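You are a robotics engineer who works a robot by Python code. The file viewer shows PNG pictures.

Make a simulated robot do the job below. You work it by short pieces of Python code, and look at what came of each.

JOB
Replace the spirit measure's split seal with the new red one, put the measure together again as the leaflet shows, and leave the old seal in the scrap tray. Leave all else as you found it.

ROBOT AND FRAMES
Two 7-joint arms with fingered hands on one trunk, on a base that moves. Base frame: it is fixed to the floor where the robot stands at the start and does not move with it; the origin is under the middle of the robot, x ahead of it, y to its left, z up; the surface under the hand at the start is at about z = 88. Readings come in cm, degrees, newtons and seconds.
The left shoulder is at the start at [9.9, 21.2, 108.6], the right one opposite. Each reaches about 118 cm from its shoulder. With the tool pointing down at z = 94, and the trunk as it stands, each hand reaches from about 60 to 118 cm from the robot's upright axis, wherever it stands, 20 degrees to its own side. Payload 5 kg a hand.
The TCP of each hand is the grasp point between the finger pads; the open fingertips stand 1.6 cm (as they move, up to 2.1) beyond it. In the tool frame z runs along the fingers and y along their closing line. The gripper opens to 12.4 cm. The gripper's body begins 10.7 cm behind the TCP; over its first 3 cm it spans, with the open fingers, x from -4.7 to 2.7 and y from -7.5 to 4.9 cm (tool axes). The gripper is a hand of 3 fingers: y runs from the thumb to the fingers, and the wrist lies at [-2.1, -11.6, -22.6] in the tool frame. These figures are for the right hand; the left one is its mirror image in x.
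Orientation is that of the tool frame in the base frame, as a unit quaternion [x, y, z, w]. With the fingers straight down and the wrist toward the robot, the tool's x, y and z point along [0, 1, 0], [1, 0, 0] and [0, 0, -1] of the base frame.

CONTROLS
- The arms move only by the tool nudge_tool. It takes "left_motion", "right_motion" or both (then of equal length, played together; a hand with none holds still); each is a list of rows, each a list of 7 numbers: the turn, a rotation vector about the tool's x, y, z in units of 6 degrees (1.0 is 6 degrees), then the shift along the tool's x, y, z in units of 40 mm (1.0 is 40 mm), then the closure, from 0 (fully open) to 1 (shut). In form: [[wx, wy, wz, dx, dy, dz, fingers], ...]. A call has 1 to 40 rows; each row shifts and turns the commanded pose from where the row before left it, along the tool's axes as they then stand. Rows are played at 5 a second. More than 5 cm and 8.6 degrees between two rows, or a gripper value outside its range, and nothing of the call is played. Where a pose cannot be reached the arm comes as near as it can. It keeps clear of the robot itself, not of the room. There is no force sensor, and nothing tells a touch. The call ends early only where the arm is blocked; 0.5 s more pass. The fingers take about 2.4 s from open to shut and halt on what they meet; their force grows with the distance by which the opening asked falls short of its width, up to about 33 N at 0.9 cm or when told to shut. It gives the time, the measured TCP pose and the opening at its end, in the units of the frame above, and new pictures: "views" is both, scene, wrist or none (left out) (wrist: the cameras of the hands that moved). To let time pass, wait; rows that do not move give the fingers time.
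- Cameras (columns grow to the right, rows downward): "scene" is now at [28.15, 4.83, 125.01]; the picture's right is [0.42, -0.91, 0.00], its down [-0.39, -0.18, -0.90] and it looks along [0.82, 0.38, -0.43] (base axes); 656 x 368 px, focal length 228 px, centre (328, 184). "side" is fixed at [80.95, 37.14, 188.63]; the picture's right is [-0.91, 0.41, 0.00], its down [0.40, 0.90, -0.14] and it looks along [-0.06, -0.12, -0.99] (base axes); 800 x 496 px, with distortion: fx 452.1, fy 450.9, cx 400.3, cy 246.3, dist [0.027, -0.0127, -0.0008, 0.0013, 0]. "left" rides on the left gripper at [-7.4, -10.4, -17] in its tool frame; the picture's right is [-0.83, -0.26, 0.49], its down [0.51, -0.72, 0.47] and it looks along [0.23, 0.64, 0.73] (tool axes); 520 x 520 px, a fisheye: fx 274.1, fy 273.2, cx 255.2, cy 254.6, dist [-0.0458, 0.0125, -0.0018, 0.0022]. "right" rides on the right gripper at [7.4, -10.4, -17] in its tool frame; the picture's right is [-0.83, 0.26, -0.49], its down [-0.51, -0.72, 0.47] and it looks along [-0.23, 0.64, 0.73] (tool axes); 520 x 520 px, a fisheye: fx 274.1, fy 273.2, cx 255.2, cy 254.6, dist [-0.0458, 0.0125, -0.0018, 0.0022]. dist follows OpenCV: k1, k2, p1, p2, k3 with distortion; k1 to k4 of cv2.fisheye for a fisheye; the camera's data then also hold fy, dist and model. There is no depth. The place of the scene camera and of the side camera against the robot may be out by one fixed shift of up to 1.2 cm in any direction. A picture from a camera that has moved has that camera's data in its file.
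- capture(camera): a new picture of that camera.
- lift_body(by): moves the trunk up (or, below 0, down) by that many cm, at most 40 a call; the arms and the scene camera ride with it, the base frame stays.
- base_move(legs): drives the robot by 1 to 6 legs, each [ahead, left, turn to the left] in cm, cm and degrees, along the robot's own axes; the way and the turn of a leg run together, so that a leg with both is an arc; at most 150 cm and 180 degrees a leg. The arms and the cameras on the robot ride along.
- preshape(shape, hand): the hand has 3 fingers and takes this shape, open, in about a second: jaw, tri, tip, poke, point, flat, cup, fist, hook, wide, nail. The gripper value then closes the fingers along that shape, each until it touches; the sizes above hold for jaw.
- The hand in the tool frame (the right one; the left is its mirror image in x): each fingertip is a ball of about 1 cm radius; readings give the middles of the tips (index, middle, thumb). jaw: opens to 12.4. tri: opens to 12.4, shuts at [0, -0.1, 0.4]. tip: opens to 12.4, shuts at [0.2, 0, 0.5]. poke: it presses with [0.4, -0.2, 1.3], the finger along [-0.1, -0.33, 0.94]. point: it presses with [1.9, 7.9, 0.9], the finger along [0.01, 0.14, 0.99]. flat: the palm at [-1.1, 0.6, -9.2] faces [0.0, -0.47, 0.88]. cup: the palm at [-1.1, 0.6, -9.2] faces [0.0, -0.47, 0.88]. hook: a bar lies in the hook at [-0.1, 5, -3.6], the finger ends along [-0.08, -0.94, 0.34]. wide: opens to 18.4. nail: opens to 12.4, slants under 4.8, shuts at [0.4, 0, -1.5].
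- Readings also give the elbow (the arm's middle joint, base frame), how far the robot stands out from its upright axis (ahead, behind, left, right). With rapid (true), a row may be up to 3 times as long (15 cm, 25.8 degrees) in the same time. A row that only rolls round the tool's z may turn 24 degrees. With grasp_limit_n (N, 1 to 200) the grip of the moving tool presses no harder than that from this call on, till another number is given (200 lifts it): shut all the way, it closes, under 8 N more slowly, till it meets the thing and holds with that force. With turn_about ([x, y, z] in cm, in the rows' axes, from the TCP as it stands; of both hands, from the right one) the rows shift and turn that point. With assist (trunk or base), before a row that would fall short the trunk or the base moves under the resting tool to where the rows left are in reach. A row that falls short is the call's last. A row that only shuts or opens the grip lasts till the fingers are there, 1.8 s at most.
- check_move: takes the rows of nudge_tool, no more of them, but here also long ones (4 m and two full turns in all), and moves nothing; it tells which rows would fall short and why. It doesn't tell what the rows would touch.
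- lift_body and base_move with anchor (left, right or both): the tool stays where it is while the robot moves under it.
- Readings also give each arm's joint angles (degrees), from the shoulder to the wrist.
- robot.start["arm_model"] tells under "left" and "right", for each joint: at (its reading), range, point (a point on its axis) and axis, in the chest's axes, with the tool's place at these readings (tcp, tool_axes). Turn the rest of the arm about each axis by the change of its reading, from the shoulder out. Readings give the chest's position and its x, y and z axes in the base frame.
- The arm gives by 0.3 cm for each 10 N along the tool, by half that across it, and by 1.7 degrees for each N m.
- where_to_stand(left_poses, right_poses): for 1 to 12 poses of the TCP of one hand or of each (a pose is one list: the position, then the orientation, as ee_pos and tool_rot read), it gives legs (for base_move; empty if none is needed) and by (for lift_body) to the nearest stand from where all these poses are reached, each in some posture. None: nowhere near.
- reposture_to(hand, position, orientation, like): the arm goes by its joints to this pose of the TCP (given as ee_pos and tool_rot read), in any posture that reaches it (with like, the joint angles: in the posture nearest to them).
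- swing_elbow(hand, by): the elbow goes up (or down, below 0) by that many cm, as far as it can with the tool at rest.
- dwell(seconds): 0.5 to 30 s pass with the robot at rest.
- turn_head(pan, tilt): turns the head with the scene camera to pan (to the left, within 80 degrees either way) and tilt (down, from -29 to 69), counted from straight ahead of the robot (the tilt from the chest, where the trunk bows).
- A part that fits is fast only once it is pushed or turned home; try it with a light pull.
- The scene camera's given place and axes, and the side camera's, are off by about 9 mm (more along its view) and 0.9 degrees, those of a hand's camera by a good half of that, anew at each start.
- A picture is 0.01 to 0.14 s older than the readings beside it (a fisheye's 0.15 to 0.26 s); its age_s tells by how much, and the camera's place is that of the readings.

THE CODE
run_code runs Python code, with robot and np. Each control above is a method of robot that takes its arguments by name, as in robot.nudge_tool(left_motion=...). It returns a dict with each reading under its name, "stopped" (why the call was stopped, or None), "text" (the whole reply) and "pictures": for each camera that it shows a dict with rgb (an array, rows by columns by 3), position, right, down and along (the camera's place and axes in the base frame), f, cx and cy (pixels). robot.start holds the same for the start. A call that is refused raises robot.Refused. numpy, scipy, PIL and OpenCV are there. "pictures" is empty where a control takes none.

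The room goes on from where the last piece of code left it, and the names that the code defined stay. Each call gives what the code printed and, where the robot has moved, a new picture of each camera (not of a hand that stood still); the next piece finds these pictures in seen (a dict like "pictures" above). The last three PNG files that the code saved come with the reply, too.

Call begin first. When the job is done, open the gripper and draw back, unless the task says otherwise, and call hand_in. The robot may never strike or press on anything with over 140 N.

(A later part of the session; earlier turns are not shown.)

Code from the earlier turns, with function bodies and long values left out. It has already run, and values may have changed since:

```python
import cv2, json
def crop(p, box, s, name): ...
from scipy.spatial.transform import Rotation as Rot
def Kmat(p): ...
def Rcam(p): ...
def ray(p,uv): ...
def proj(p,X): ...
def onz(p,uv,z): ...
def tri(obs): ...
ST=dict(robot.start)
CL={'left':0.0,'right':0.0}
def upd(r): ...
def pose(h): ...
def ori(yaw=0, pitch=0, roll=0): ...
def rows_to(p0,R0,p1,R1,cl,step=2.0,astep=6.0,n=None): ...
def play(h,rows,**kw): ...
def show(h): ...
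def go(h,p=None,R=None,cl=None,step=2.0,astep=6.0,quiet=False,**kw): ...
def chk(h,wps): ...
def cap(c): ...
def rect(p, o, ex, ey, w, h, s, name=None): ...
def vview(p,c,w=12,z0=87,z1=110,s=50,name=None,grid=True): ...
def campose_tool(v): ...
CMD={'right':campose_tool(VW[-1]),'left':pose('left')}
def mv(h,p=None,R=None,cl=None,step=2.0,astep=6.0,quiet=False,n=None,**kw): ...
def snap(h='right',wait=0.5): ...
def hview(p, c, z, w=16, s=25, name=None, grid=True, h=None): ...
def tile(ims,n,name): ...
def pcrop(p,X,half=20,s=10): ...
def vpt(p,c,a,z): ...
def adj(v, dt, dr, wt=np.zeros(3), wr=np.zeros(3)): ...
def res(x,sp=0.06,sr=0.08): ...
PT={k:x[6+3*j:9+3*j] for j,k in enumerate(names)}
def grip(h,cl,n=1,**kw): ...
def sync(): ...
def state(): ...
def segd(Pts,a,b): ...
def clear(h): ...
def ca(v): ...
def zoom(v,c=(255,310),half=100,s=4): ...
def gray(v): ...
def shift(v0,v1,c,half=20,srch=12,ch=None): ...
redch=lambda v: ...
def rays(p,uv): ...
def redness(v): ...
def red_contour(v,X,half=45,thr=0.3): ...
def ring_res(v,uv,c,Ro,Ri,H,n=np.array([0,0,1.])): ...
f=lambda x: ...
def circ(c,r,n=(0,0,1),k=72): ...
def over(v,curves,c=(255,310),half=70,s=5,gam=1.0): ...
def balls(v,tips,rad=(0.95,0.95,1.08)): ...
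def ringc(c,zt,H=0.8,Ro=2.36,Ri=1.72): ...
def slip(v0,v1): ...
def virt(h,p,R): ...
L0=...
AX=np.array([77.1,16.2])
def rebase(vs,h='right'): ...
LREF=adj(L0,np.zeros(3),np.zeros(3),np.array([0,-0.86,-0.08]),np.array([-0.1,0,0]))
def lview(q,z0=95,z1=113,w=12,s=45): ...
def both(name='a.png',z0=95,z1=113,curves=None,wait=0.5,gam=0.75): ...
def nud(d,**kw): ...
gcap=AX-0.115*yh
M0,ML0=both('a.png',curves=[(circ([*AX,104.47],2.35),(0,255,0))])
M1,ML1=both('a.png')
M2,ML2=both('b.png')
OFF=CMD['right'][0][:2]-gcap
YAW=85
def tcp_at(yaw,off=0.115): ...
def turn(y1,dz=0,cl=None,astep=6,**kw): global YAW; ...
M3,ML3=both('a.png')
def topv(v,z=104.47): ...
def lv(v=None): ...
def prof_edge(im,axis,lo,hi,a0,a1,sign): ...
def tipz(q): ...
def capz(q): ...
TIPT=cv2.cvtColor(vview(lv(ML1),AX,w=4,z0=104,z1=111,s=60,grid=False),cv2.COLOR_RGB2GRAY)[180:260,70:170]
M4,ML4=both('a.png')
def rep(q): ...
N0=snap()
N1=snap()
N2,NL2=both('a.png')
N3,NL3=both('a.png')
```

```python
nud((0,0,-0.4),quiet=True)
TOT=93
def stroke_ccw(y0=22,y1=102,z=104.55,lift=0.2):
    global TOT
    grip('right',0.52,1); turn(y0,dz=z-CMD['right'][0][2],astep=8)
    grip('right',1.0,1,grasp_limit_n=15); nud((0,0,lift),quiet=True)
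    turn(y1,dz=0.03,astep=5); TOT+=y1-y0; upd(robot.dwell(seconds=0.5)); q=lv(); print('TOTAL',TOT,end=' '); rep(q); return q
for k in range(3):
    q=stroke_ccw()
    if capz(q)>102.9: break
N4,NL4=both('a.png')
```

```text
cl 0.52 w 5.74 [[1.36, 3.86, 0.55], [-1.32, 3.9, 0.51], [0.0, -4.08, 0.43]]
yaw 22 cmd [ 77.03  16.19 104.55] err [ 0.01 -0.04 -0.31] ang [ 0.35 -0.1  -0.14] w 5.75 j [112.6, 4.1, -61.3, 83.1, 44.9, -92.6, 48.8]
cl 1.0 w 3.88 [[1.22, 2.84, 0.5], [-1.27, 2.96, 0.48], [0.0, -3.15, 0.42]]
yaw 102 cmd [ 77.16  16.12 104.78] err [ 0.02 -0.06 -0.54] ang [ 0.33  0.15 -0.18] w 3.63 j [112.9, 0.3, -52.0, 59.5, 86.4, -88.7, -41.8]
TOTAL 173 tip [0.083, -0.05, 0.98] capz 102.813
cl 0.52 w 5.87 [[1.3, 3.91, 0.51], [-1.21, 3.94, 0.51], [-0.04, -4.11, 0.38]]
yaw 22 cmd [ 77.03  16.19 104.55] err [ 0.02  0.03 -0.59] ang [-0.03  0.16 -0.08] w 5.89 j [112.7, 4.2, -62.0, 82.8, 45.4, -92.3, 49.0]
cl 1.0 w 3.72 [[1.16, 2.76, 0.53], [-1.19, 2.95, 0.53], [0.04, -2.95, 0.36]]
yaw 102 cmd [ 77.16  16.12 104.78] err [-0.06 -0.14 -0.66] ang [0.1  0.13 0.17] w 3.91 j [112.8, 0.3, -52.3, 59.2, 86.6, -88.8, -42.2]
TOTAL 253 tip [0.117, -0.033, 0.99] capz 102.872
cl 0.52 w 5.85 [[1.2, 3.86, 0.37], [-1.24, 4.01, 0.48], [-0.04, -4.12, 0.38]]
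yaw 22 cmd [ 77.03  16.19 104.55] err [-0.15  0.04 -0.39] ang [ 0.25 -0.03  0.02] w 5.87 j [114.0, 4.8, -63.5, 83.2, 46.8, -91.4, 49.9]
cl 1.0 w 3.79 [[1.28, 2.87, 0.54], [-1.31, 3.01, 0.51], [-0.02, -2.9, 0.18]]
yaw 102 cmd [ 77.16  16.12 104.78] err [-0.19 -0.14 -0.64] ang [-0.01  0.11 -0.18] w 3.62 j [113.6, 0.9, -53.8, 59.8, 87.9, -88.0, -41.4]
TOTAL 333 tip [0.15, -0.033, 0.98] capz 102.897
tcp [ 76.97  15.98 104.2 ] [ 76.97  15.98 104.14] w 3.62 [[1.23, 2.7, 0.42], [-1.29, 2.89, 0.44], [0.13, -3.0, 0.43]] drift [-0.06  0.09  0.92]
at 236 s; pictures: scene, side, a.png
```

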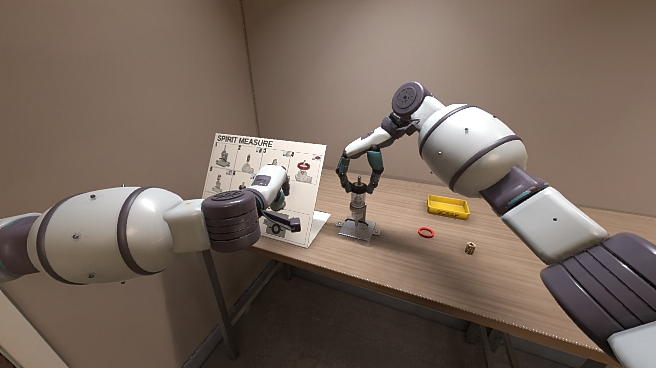

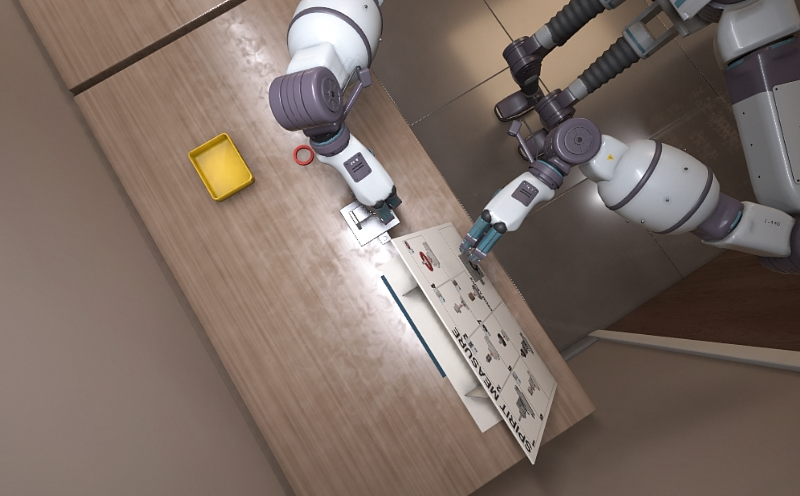

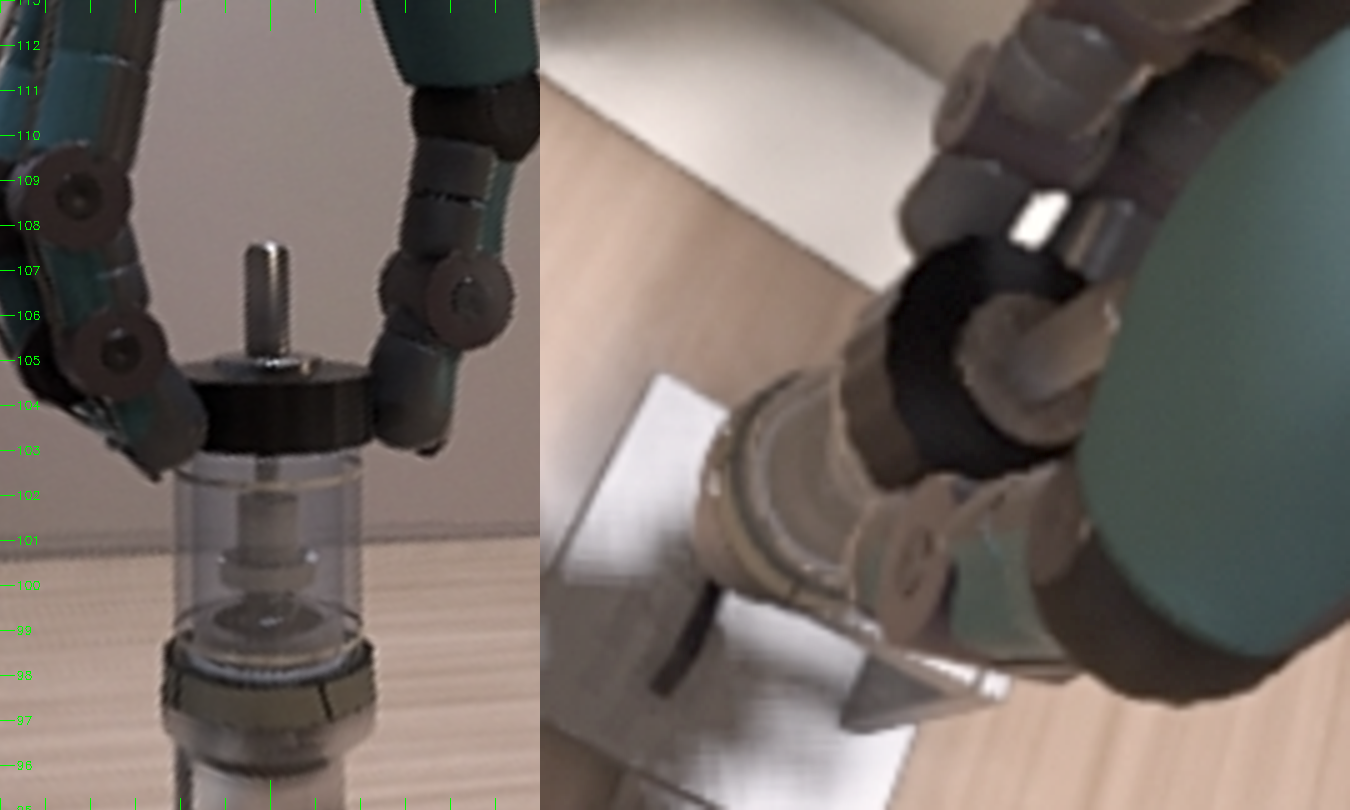

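```python
def mv(h,p=None,R=None,cl=None,step=2.0,astep=6.0,quiet=False,n=None,**kw):
    p0,R0=CMD[h]
    p=p0 if p is None else np.array(p,float); R=R0 if R is None else R
    r=play(h,rows_to(p0,R0,p,R,CL[h] if cl is None else cl,step,astep,n),**kw)
    CMD[h]=(p,R)
    p2,R2=pose(h)
    if np.linalg.norm(p2-p)>1.2: print('!! off',p2-p)
    if not quiet: print(h[0],'cmd',p,'err',p2-p,'ang',(R2*R.inv()).as_rotvec(degrees=True),'w',ST[h+'_gripper_width'],'t',ST['clock'])
    return r
cz=capz(NL4); HIST=[]
for k in range(5):
    nud((0,0,-0.2),quiet=True)
    q=stroke_ccw(y0=18,y1=98,z=cz+2.1,lift=0.25); c1=capz(q); HIST.append((TOT,c1))
    if c1-cz>0.14: print('free?'); break
    cz=c1
N5,NL5=both('a.png')
```

```text
cl 0.52 w 5.8 [[1.26, 3.87, 0.45], [-1.28, 3.92, 0.46], [0.01, -4.06, 0.45]]
yaw 18 cmd [ 77.03  16.19 105.  ] err [-0.16  0.06 -0.42] ang [ 0.27  0.37 -0.18] w 5.85 j [114.7, 4.4, -64.3, 82.9, 46.3, -93.1, 54.2]
cl 1.0 w 3.85 [[1.18, 2.71, 0.48], [-1.23, 3.06, 0.5], [0.01, -3.0, 0.25]]
yaw 98 cmd [ 77.16  16.12 105.28] err [-0.21 -0.13 -0.65] ang [ 0.09  0.35 -0.09] w 3.71 j [113.5, 1.7, -54.1, 61.6, 86.6, -86.5, -37.0]
TOTAL 413 tip [0.233, -0.033, 0.98] capz 102.944
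cl 0.52 w 5.78 [[1.18, 3.92, 0.43], [-1.18, 3.98, 0.48], [-0.02, -4.12, 0.35]]
yaw 18 cmd [ 77.03  16.19 105.04] err [-0.08  0.04 -0.4 ] ang [ 0.13  0.19 -0.02] w 5.77 j [115.5, 4.7, -65.4, 82.8, 47.1, -92.5, 54.5]
cl 1.0 w 3.67 [[1.39, 2.67, 0.57], [-1.34, 2.97, 0.51], [0.07, -2.86, 0.42]]
yaw 98 cmd [ 77.16  16.12 105.32] err [-0.14 -0.16 -0.5 ] ang [-0.12  0.11  0.26] w 3.51 j [114.3, 2.0, -55.3, 61.5, 87.9, -86.1, -37.2]
TOTAL 493 tip [0.25, -0.033, 0.98] capz 102.955
cl 0.52 w 5.75 [[1.31, 4.07, 0.39], [-1.14, 3.95, 0.48], [-0.01, -4.11, 0.44]]
yaw 18 cmd [ 77.03  16.19 105.06] err [-0.05 -0.05 -0.53] ang [-0.12  0.23 -0.02] w 5.75 j [116.3, 5.0, -66.3, 82.9, 48.0, -92.2, 55.0]
cl 1.0 w 3.85 [[1.35, 2.76, 0.6], [-1.32, 3.14, 0.52], [0.04, -2.92, 0.36]]
yaw 98 cmd [ 77.16  16.12 105.34] err [-0.27 -0.22 -0.78] ang [ 0.33  0.14 -0.09] w 3.77 j [113.8, 2.3, -55.3, 62.2, 87.7, -85.6, -36.9]
TOTAL 573 tip [0.317, -0.033, 0.98] capz 102.986
cl 0.52 w 5.86 [[1.15, 3.99, 0.48], [-1.29, 3.97, 0.47], [-0.04, -4.05, 0.41]]
yaw 18 cmd [ 77.03  16.19 105.09] err [-0.13 -0.07 -0.53] ang [ 0.07  0.09 -0.02] w 5.88 j [116.3, 5.3, -66.8, 83.1, 48.2, -91.6, 55.4]
cl 1.0 w 3.9 [[1.36, 2.9, 0.47], [-1.2, 3.11, 0.47], [0.09, -2.88, 0.32]]
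yaw 98 cmd [ 77.16  16.12 105.37] err [-0.12 -0.11 -0.77] ang [0.2  0.36 0.15] w 3.75 j [114.7, 2.3, -56.1, 61.6, 88.7, -85.4, -37.0]
TOTAL 653 tip [0.383, -0.05, 0.99] capz 103.122
cl 0.52 w 5.91 [[1.29, 3.96, 0.55], [-1.23, 3.91, 0.42], [-0.01, -4.08, 0.33]]
yaw 18 cmd [ 77.03  16.19 105.22] err [-0.27 -0.05 -0.27] ang [ 0.23  0.12 -0.43] w 5.91 j [117.2, 5.4, -67.3, 83.1, 49.2, -91.6, 56.1]
cl 1.0 w 4.06 [[1.22, 3.12, 0.5], [-1.16, 3.32, 0.4], [-0.03, -2.64, 0.29]]
yaw 98 cmd [ 77.16  16.12 105.5 ] err [-0.03 -0.34 -0.5 ] ang [-0.23 -0.02  0.02] w 3.86 j [115.5, 2.8, -57.6, 61.7, 89.9, -84.8, -36.9]
TOTAL 733 tip [0.383, -0.067, 0.98] capz 103.159
tcp [ 76.91  15.87 104.96] [ 77.11  15.78 105.  ] w 3.85 [[1.32, 2.97, 0.5], [-1.2, 3.01, 0.44], [0.03, -2.86, 0.4]] drift [-0.29  0.18  0.91]
at 290 s; pictures: scene, right, side, a.png
```

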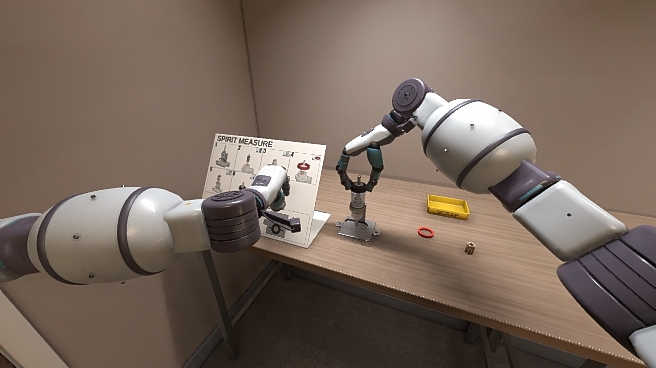

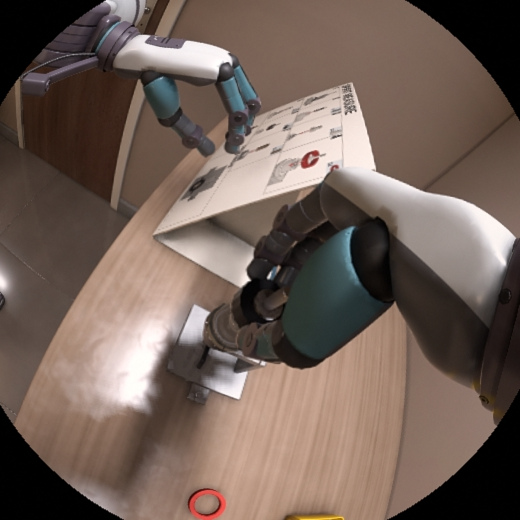

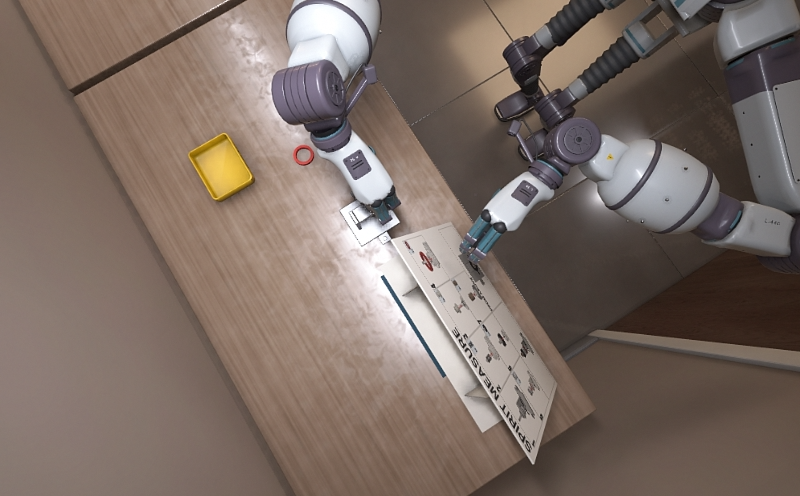

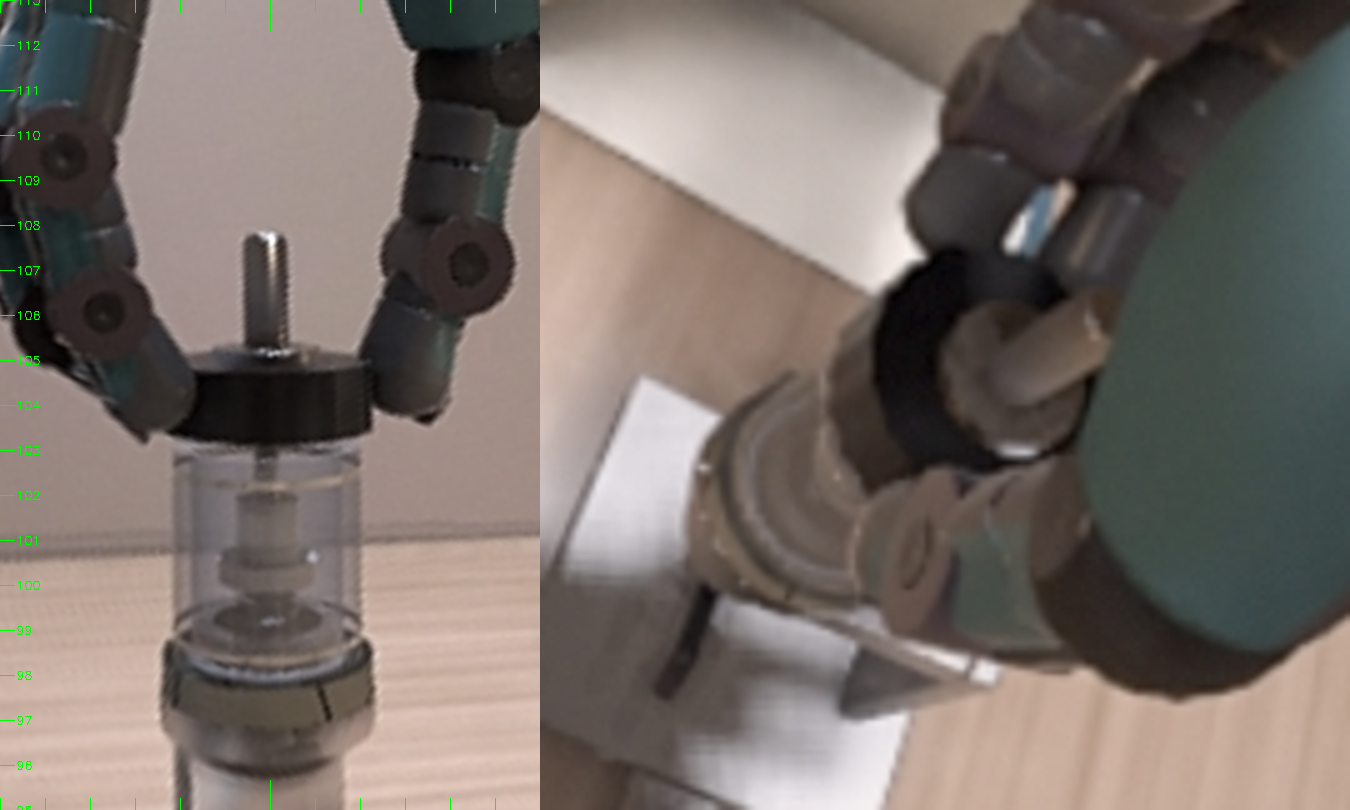

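```python
nud((0,0,0.35),step=0.15)
N6,NL6=both('a.png'); rep(NL6)
```

```text
r cmd [ 77.16  16.12 105.85] err [-0.23 -0.19 -0.91] ang [-0.35  0.09 -0.09] w 3.84 t 291.1
tcp [ 76.87  15.89 105.  ] [ 76.93  15.93 104.94] w 3.9 [[1.29, 2.81, 0.52], [-1.2, 3.01, 0.44], [0.03, -2.87, 0.19]] drift [-0.25  0.11  0.92]
tip [0.417, -0.067, 0.98] capz 103.184
at 292 s; pictures: scene, side, a.png
```

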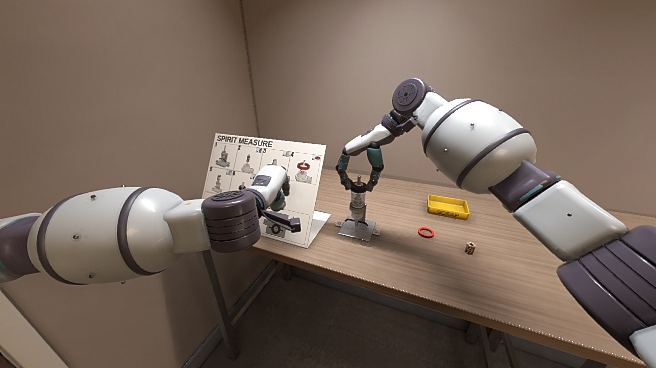

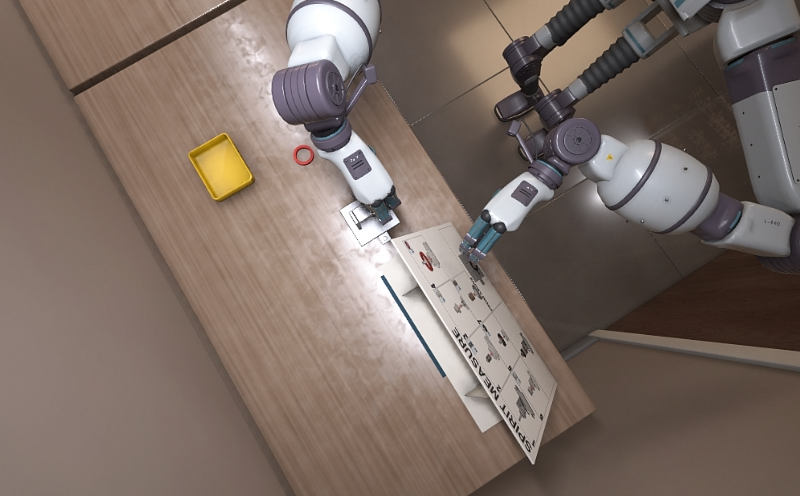

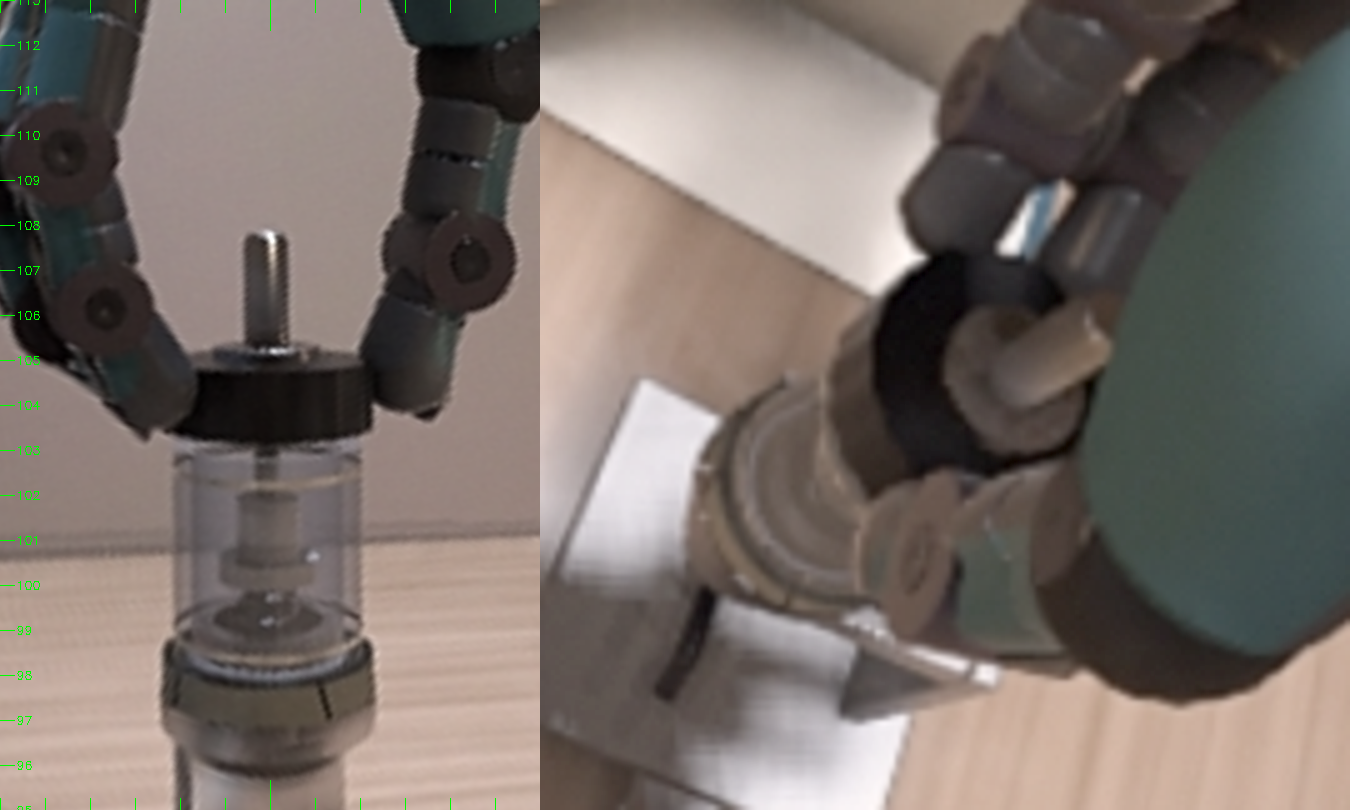

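```python
nud((0,0,-0.6),quiet=True); OFF=OFF+np.array([0.1,0.17])
cz=103.15
def grip(h,cl,n=1,quiet=True,**kw):
    r=play(h,[[0,0,0,0,0,0,float(cl)]]*n,**kw)
    if not quiet: print('cl',cl,'w',ST[h+'_gripper_width'],ST[h+'_fingertips'])
    return r
free=False
for k in range(5):
    q=stroke_ccw(y0=18,y1=98,z=cz+2.12,lift=0.2); c1=capz(q); HIST.append((TOT,c1))
    nud((0,0,0.3),quiet=True); upd(robot.dwell(seconds=0.5)); c2=capz(lv()); print('  lift test %.3f'%c2,ST['right_fingertips'])
    if c2-c1>0.14 or c1-cz>0.2: free=True; break
    nud((0,0,-0.5),quiet=True); cz=c1
N7,NL7=both('a.png'); print(free)
```

```text
yaw 18 cmd [ 77.13  16.36 105.27] err [-0.36 -0.06 -0.49] ang [ 0.16  0.03 -0.43] w 5.98 j [118.2, 5.5, -68.8, 82.8, 50.2, -90.7, 56.8]
yaw 98 cmd [ 77.26  16.29 105.5 ] err [-0.45 -0.31 -0.75] ang [0.   0.   0.02] w 3.58 j [115.3, 2.8, -57.6, 61.8, 89.9, -84.5, -36.8]
TOTAL 813 tip [0.4, -0.017, 0.98] capz 103.197
  lift test 103.202 [[1.24, 2.54, 0.46], [-1.21, 2.87, 0.44], [0.05, -3.1, 0.32]]
yaw 18 cmd [ 77.13  16.36 105.32] err [-0.36  0.13 -0.5 ] ang [ 0.16  0.03 -0.18] w 5.99 j [119.0, 5.8, -69.4, 83.0, 51.0, -90.4, 57.3]
yaw 98 cmd [ 77.26  16.29 105.55] err [-0.46 -0.4  -0.71] ang [-0.02  0.23 -0.2 ] w 3.93 j [115.8, 3.1, -58.6, 61.9, 90.9, -83.9, -36.5]
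TOTAL 893 tip [0.45, -0.033, 0.98] capz 103.230
  lift test 103.237 [[1.3, 2.67, 0.45], [-1.26, 3.16, 0.38], [0.08, -3.09, 0.37]]
yaw 18 cmd [ 77.13  16.36 105.35] err [-0.32  0.03 -0.53] ang [ 0.48  0.08 -0.02] w 5.93 j [119.9, 6.1, -70.7, 82.8, 52.2, -89.2, 57.7]
yaw 98 cmd [ 77.26  16.29 105.58] err [-0.47 -0.41 -0.71] ang [-0.25  0.33 -0.2 ] w 3.57 j [115.7, 3.1, -58.8, 61.8, 91.0, -83.9, -36.6]
TOTAL 973 tip [0.483, -0.017, 0.97] capz 103.276
  lift test 103.280 [[1.37, 2.54, 0.54], [-1.16, 2.99, 0.45], [0.11, -3.0, 0.27]]
yaw 18 cmd [ 77.13  16.36 105.4 ] err [-0.45  0.13 -0.62] ang [ 0.23  0.12 -0.02] w 6.04 j [120.3, 6.2, -71.4, 83.0, 52.8, -88.9, 58.2]
yaw 98 cmd [ 77.26  16.29 105.63] err [-0.51 -0.41 -0.87] ang [0.   0.   0.02] w 3.92 j [116.3, 3.8, -60.4, 62.4, 92.3, -82.8, -36.6]
TOTAL 1053 tip [0.533, -0.033, 0.98] capz 103.330
!! off [-0.52 -0.46 -1.12]
  lift test 103.343 [[1.26, 2.57, 0.41], [-1.27, 3.24, 0.42], [0.01, -2.87, 0.29]]
yaw 18 cmd [ 77.13  16.36 105.45] err [-0.54  0.11 -0.62] ang [ 0.    0.   -0.34] w 6.05 j [120.3, 6.3, -72.3, 83.0, 52.9, -88.5, 58.9]
yaw 98 cmd [ 77.26  16.29 105.68] err [-0.5  -0.38 -0.86] ang [-0.02  0.23 -0.43] w 3.86 j [117.0, 4.0, -61.1, 62.3, 93.2, -82.4, -36.1]
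TOTAL 1133 tip [0.583, -0.033, 0.97] capz 103.379
!! off [-0.52 -0.33 -1.12]
  lift test 103.392 [[1.16, 2.62, 0.44], [-1.22, 3.09, 0.34], [0.15, -2.95, 0.37]]
tcp [ 76.76  15.95 104.94] [ 76.77  15.84 104.97] w 3.86 [[1.21, 2.73, 0.45], [-1.22, 3.09, 0.34], [0.01, -2.92, 0.34]] drift [-0.85  0.76  0.92]
False
at 352 s; pictures: scene, side, a.png
```

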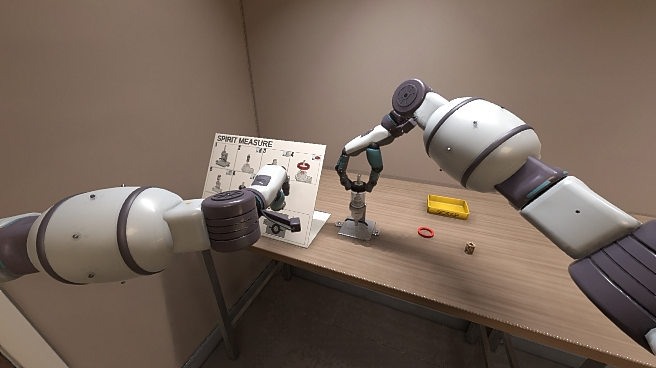

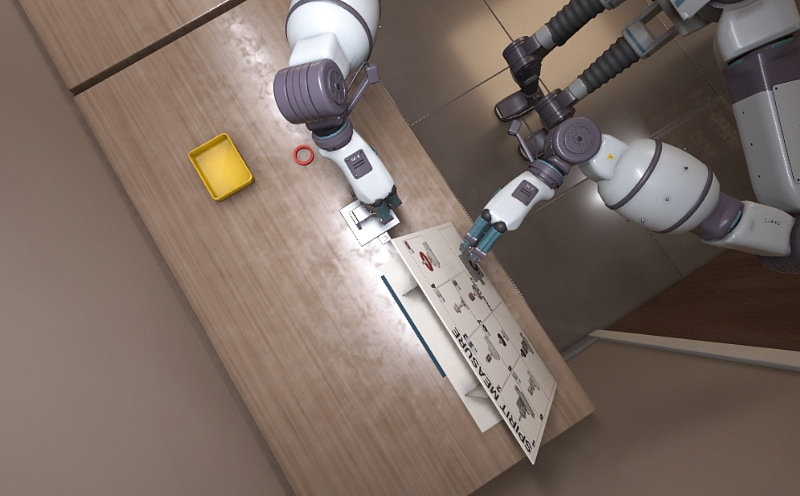

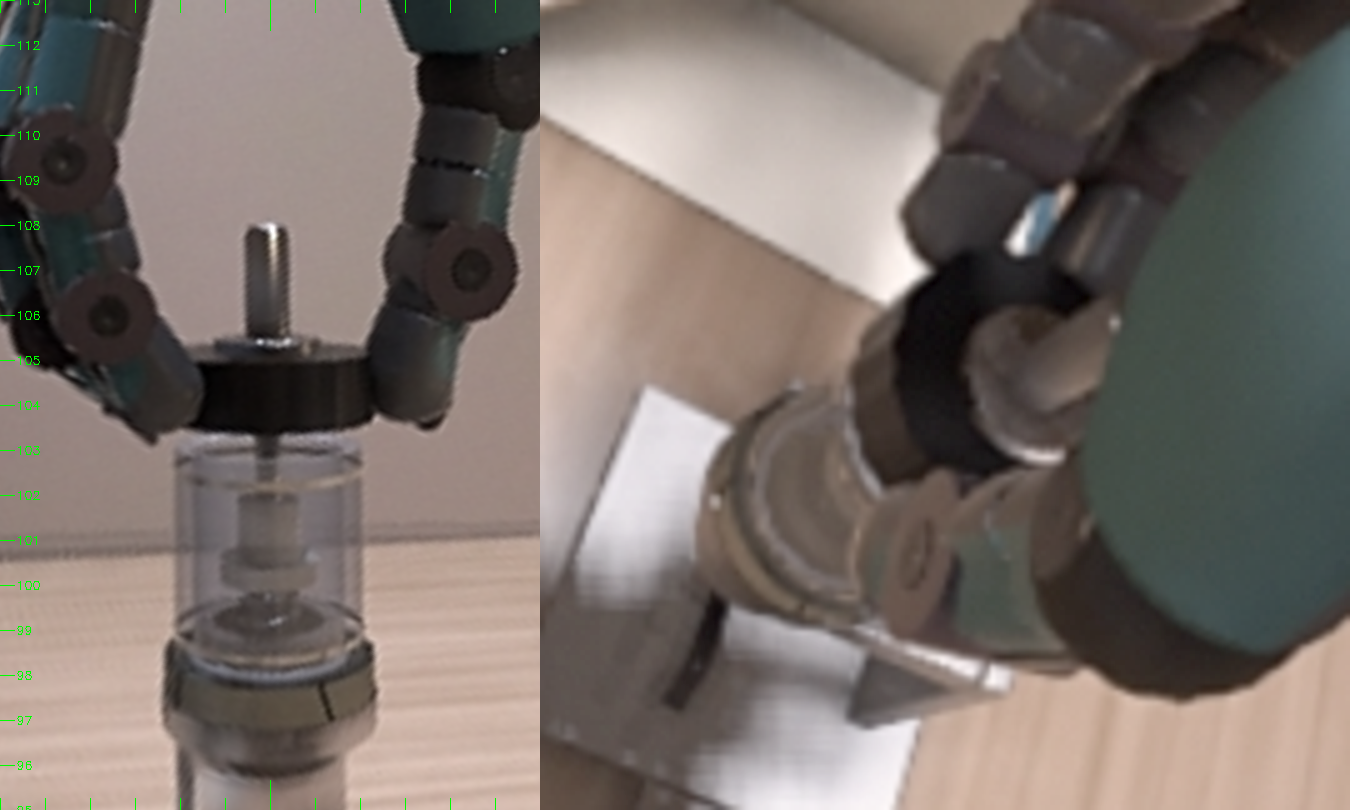

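```python
nud((0,0,-0.5),quiet=True); grip('right',0.52,1)
def rebase(vs,h='right',k=1.0,quiet=False):
    e=k*np.mean([0.5*(campose_tool(v)[0]+v['tp'])-v['cp'] for v in vs],0)
    a=k*np.mean([0.5*((campose_tool(v)[1]*v['cR'].inv()).as_rotvec()+(v['tR']*v['cR'].inv()).as_rotvec()) for v in vs],0)
    CMD[h]=(CMD[h][0]+e,Rot.from_rotvec(a)*CMD[h][1])
    if not quiet: print('rebase',e,np.degrees(a))
v=snap(); print(ST['robot x, y, heading'],ST['chest position'])
tile([over(ca(v),[(circ([*AX,105.08],2.35),(0,255,0))]+[(np.array([PT[k]+[-0.08,0.14,0] for k in ('FL','FR','BR','SR')]),(255,0,0))],c=(235,330),half=90,s=5,gam=0.7)],1,'b.png')
rebase([v]); OFF=np.zeros(2)
def turn(y1,z=None,dz=0,cl=None,astep=6,quiet=False,off=0.115,**kw):
    global YAW
    n=max(1,int(np.ceil(abs(y1-YAW)/astep))); p0,R0=CMD['right']; z0=p0[2]; rows=[]
    if z is not None: dz=z-z0
    for i in range(1,n+1):
        y=YAW+(y1-YAW)*i/n; p=np.array([*tcp_at(y,off),z0+dz*i/n]); R=ori(y)
        rows+=rows_to(p0,R0,p,R,CL['right'] if cl is None else cl,n=1); p0,R0=p,R
    r=play('right',rows,**kw); CMD['right']=(p0,R0); YAW=y1; p2,R2=pose('right')
    if not quiet: print('yaw',y1,'cmd',p0,'err',p2-p0,'ang',(R2*R0.inv()).as_rotvec(degrees=True),'w',ST['right_gripper_width'])
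def stroke_ccw(y0=18,y1=98,z=104.55,lift=0.2):
    global TOT
    if CL['right']>0.6: grip('right',0.52,1)
    va=snap(wait=0); turn(y0,z=z,astep=8); vb=snap(wait=0)
    rebase([va,vb],k=0.7); mv('right',(*tcp_at(y0),z),ori(y0),quiet=True)
    grip('right',1.0,1,grasp_limit_n=15); nud((0,0,lift),quiet=True)
    turn(y1,dz=0.04,astep=5); TOT+=y1-y0; upd(robot.dwell(seconds=0.5)); q=lv(); print('TOTAL',TOT,end=' '); rep(q); return q
mv('right',(*tcp_at(98),105.1),ori(98))
cz=103.38
for k in range(4):
    q=stroke_ccw(z=cz+1.72,lift=0.15); c1=capz(q); HIST.append((TOT,c1))
    nud((0,0,0.3),quiet=True); upd(robot.dwell(seconds=0.5)); c2=capz(lv()); print('  lift test %.3f'%c2,ST['right_fingertips'])
    if c2-c1>0.14 or c1-cz>0.17: free=True; break
    nud((0,0,-0.45),quiet=True); cz=c1
N7,NL7=both('a.png'); print(free)
```

```text
[-2.7, -12.99, 5.7] [4.65, -12.05, 116.27]
rebase [-0.54  0.05 -0.66] [0.08 0.21 0.01]
r cmd [ 77.12  16.09 105.1 ] err [-0.03 -0.12  0.02] ang [0.1  0.24 0.02] w 5.94 t 355.3
yaw 18 cmd [ 76.99  16.16 105.1 ] err [ 0.07 -0.07 -0.18] ang [ 0.41 -0.02 -0.18] w 5.94
rebase [ 0.03 -0.05 -0.03] [ 0.15  0.04 -0.05]
yaw 98 cmd [ 77.12  16.09 105.29] err [-0.03 -0.01 -0.22] ang [ 0.01 -0.11  0.15] w 3.72
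TOTAL 1213 tip [0.65, -0.017, 0.98] capz 103.434
  lift test 103.447 [[1.28, 2.72, 0.49], [-1.28, 2.79, 0.46], [0.18, -3.11, 0.35]]
yaw 18 cmd [ 76.99  16.16 105.15] err [-0.02  0.12 -0.11] ang [-0.07 -0.09  0.07] w 5.92
rebase [ 0.01  0.06 -0.04] [-0.04 -0.07  0.  ]
yaw 98 cmd [ 77.12  16.09 105.34] err [-0.01 -0.17 -0.14] ang [ 0.13 -0.22  0.26] w 3.63
TOTAL 1293 tip [0.7, -0.05, 0.96] capz 103.479
  lift test 103.505 [[1.24, 2.78, 0.51], [-1.28, 2.95, 0.39], [0.04, -3.02, 0.24]]
yaw 18 cmd [ 76.99  16.16 105.2 ] err [-0.3   0.05  0.01] ang [ 0.16  0.03 -0.18] w 5.95
rebase [-0.14  0.   -0.01] [ 0.09 -0.1  -0.02]
yaw 98 cmd [ 77.12  16.09 105.39] err [-0.18 -0.07 -0.25] ang [0.11 0.12 0.02] w 3.81
TOTAL 1373 tip [0.767, -0.017, 0.97] capz 103.531
  lift test 103.552 [[1.34, 2.58, 0.48], [-1.21, 2.98, 0.47], [0.05, -2.97, 0.37]]
yaw 18 cmd [ 76.99  16.16 105.25] err [-0.06  0.14 -0.26] ang [-0.35  0.11  0.23] w 5.99
rebase [-0.03  0.02 -0.06] [-0.14  0.03  0.11]
yaw 98 cmd [ 77.12  16.09 105.44] err [-0.06 -0.11 -0.12] ang [0.32 0.37 0.15] w 3.75
TOTAL 1453 tip [0.783, -0.033, 0.97] capz 103.568
  lift test 103.585 [[1.34, 2.65, 0.51], [-1.24, 2.83, 0.39], [0.06, -3.15, 0.33]]
tcp [ 77.06  15.96 105.29] [ 76.98  16.07 105.22] w 3.74 [[1.25, 2.62, 0.49], [-1.24, 2.83, 0.39], [0.06, -3.15, 0.33]] drift [0.01 0.09 0.93]
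False
at 404 s; pictures: scene, right, side, b.png, a.png
```

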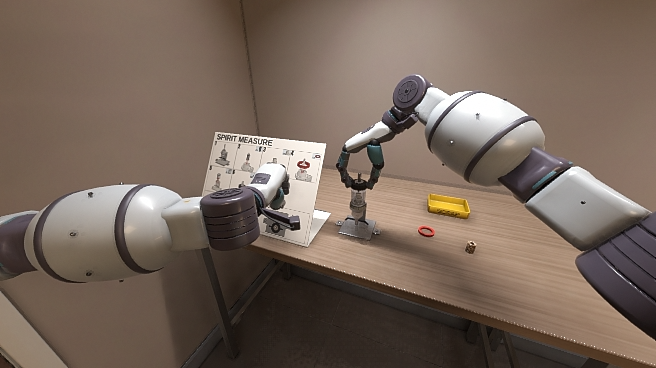

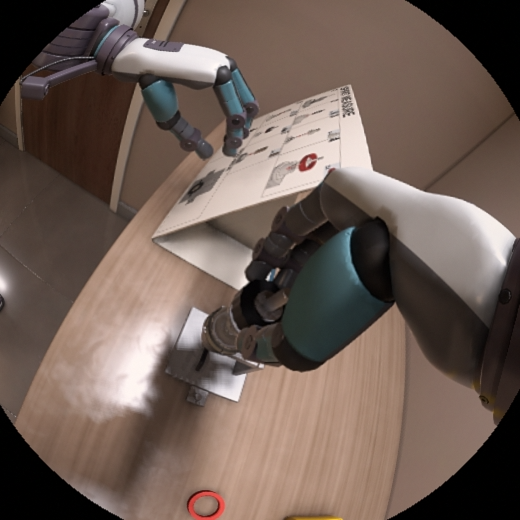

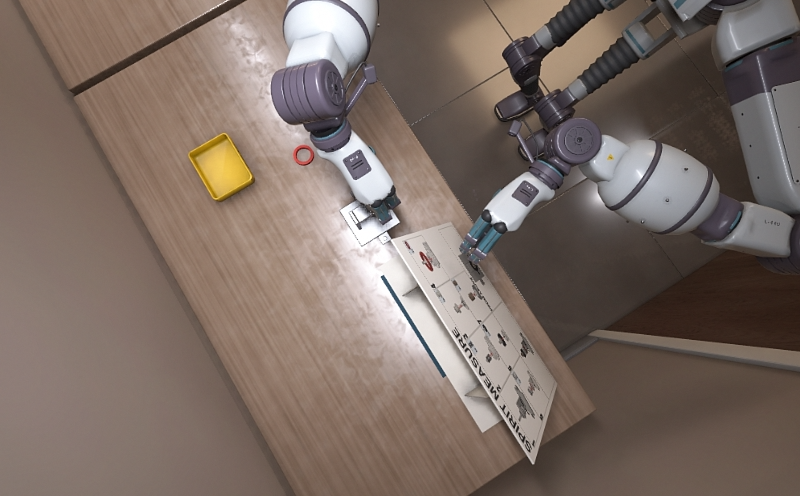

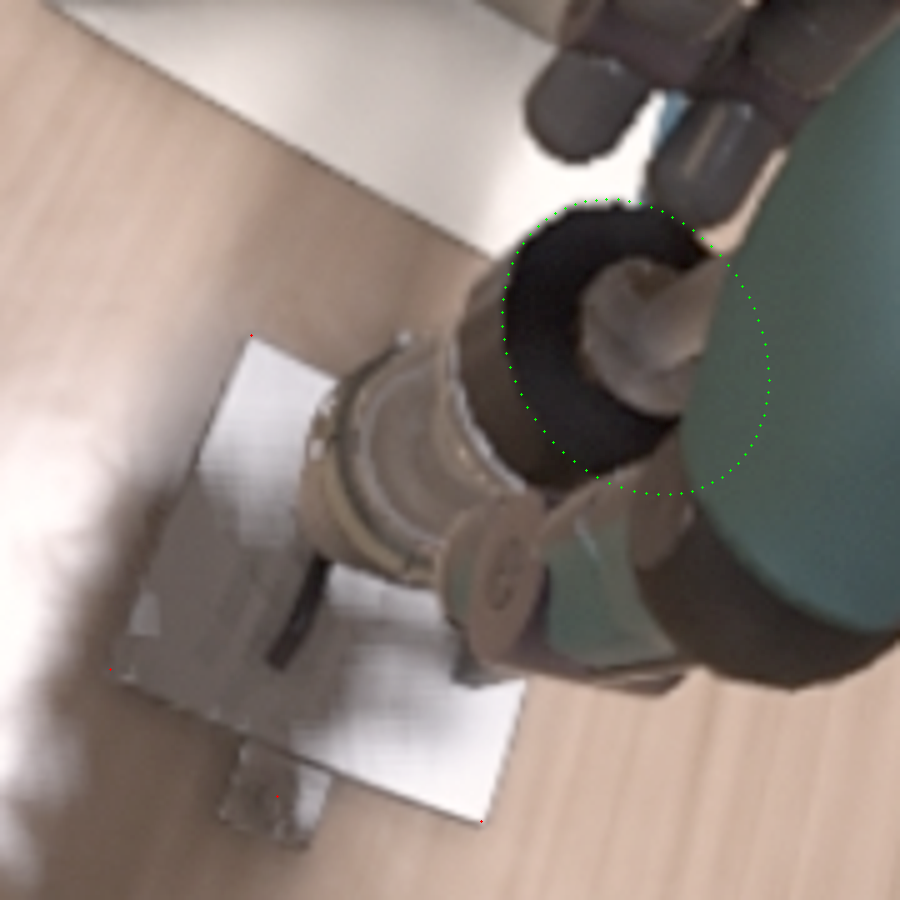

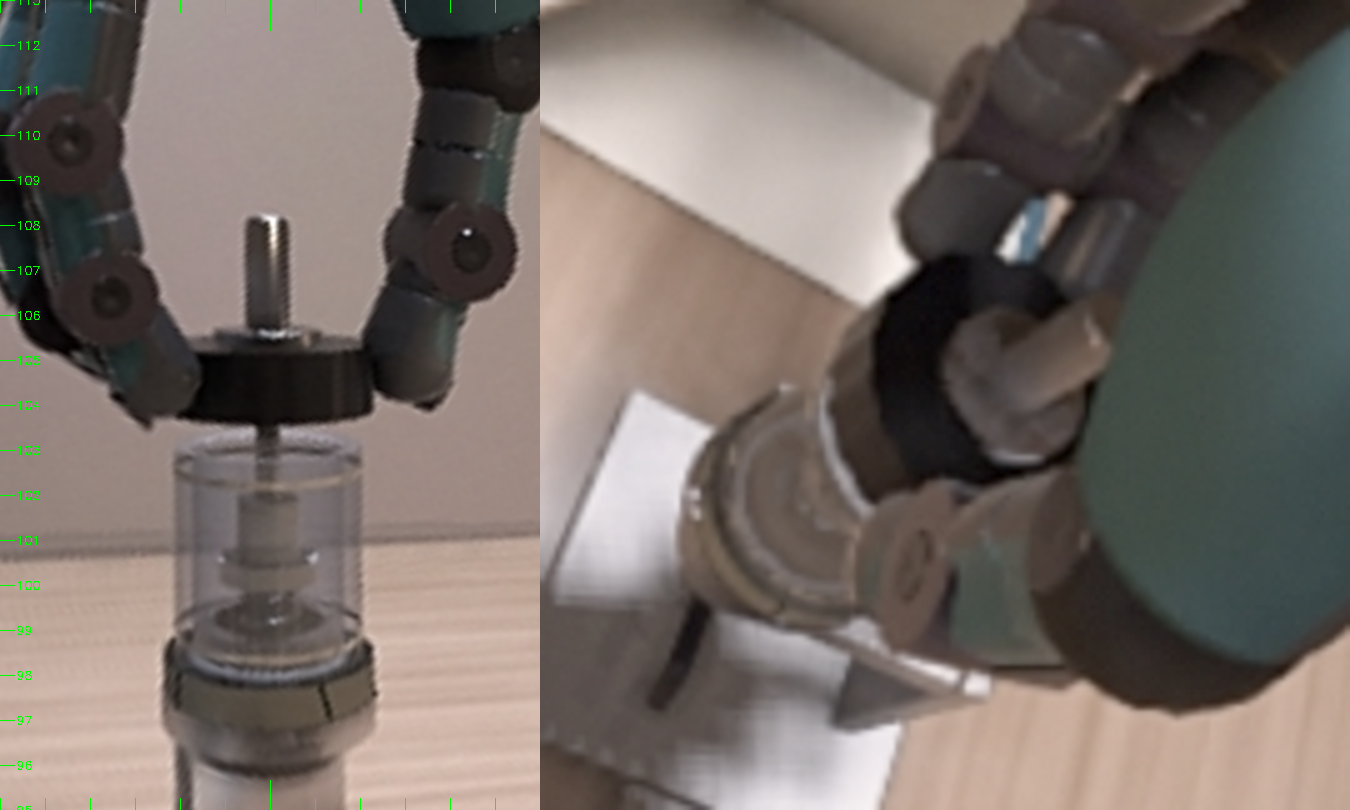

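```python
nud((0,0,-0.45),quiet=True); cz=103.57
for k in range(5):
    q=stroke_ccw(z=cz+1.76,lift=0.15); c1=capz(q); HIST.append((TOT,c1))
    nud((0,0,0.3),quiet=True); upd(robot.dwell(seconds=0.5)); c2=capz(lv()); print('  lift test %.3f'%c2,ST['right_fingertips'])
    if c2-c1>0.1 or c1-cz>0.13: free=True; break
    nud((0,0,-0.45),quiet=True); cz=c1
N8,NL8=both('a.png'); print(free)
```

```text
yaw 18 cmd [ 76.99  16.16 105.33] err [-0.05  0.25  0.01] ang [-0.07 -0.09 -0.34] w 5.98
rebase [ 0.    0.05 -0.02] [ 0.01  0.07 -0.11]
yaw 98 cmd [ 77.12  16.09 105.52] err [-0.07 -0.08 -0.1 ] ang [ 0.12 -0.11  0.26] w 3.79
TOTAL 1533 tip [0.833, -0.083, 0.95] capz 103.673
  lift test 103.972 [[1.28, 2.72, 0.46], [-1.29, 2.88, 0.52], [-0.02, -2.99, 0.2]]
tcp [ 77.01  16.12 105.63] [ 76.97  16.03 105.66] w 3.82 [[1.28, 2.72, 0.46], [-1.29, 2.88, 0.52], [-0.02, -2.99, 0.2]] drift [0.08 0.04 0.93]
True
at 417 s; pictures: scene, right, side, a.png
```

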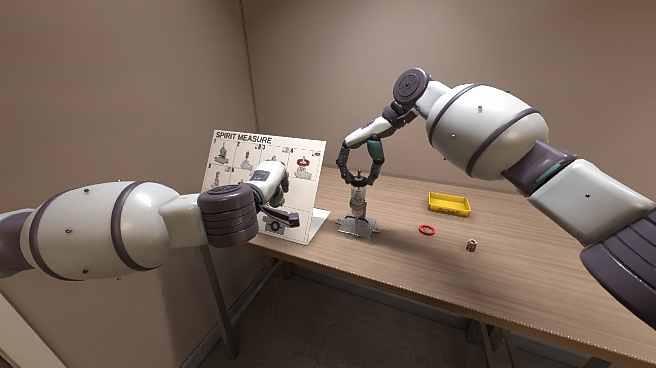

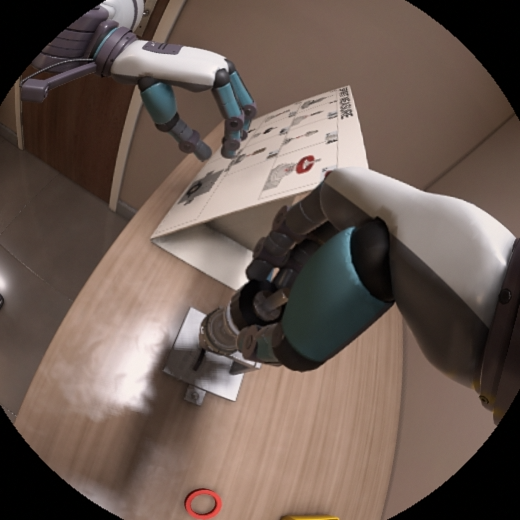

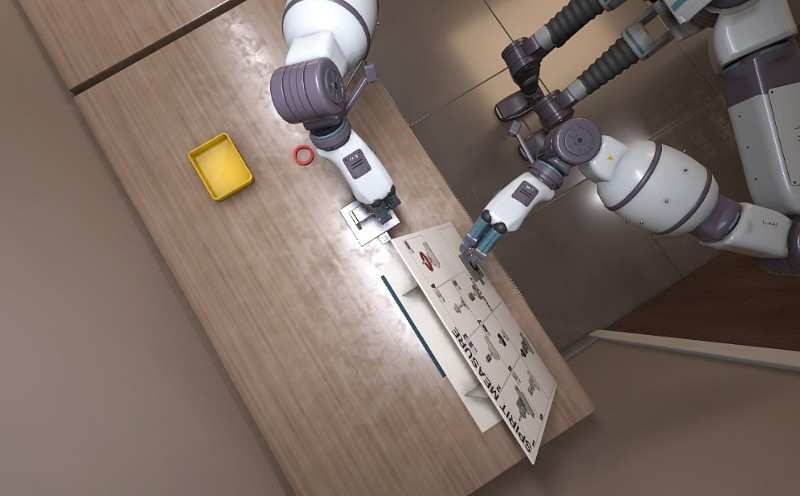

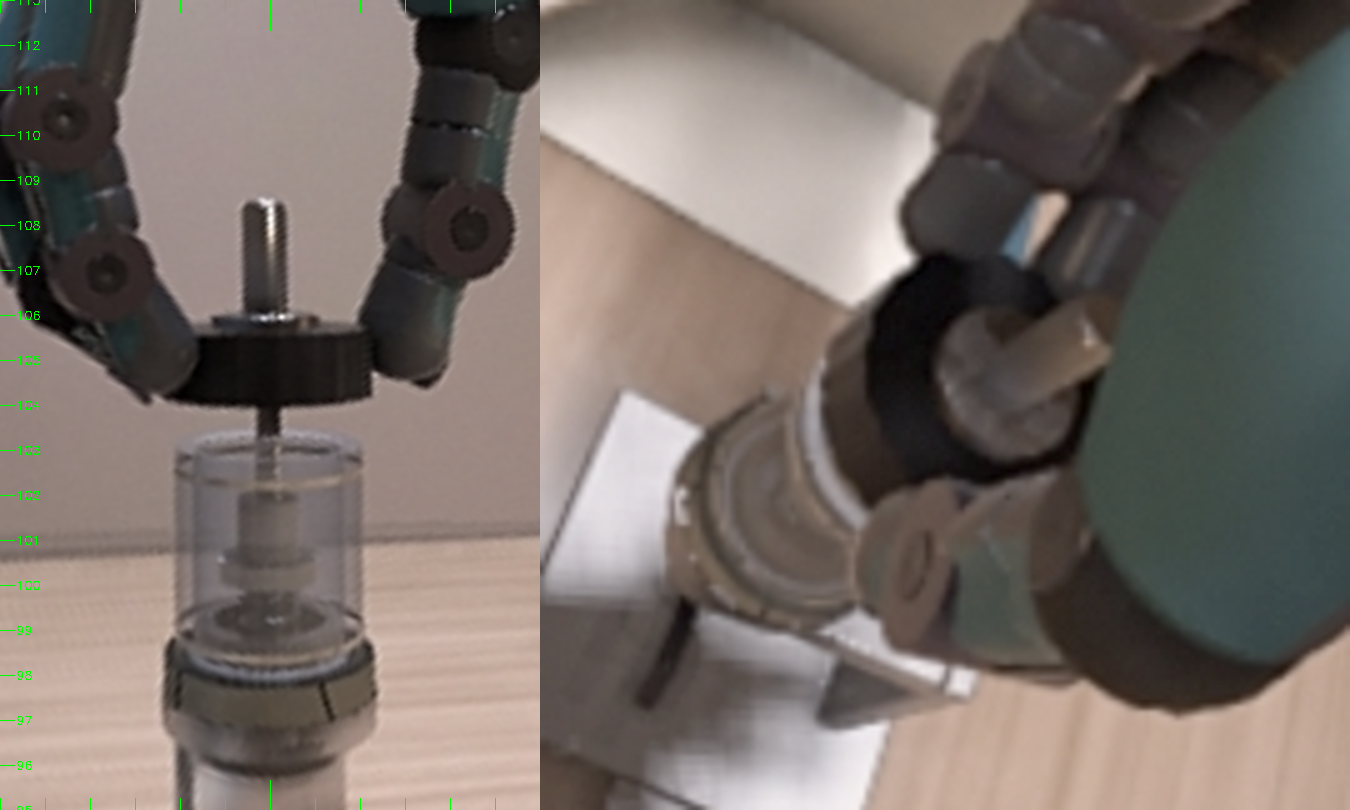

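```python
nud((0,0,0.6),step=0.3); N9,NL9=both('a.png',z0=97,z1=110); rep(NL9)
nud((0,0,1.2),step=0.4); N10,NL10=both('b.png',z0=97,z1=110); state()
```

```text
r cmd [ 77.12  16.09 106.42] err [-0.08 -0.02 -0.12] ang [ 0.12 -0.11  0.14] w 3.82 t 417.9
tcp [ 77.16  15.98 106.31] [ 77.04  16.07 106.27] w 3.82 [[1.28, 2.72, 0.46], [-1.29, 2.88, 0.52], [-0.02, -2.99, 0.2]] drift [0.06 0.01 0.93]
tip [1.767, -0.183, 0.93] capz 102.920
r cmd [ 77.12  16.09 107.62] err [-0.11  0.05  0.08] ang [0.11 0.01 0.14] w 3.82 t 419.2
tcp [ 76.96  16.15 107.54] [ 77.01  16.15 107.67] w 3.82 [[1.28, 2.72, 0.46], [-1.29, 2.88, 0.52], [-0.02, -2.99, 0.2]] drift [ 0.06 -0.03  0.93]
robot x, y, heading [-2.7, -12.99, 5.7]
stands out [90.2, 28.8, 75.9, 30.7]
chest position [4.85, -12.07, 115.14]
trunk travel left (down, up) [-33.6, 22.8]
left_ee_pos [63.53, 32.94, 102.43]
left_elbow [11.68, 56.25, 108.62]
left_joint angles [90.4, 78.5, -58.7, 137.7, 6.4, -80.5, 84.4]
right_ee_pos [77.01, 16.15, 107.67]
right_elbow [56.34, -28.4, 114.61]
right_joint angles [121.9, 3.8, -63.2, 60.3, 97.3, -82.5, -36.5]
at 420 s; pictures: scene, right, side, a.png, b.png
```

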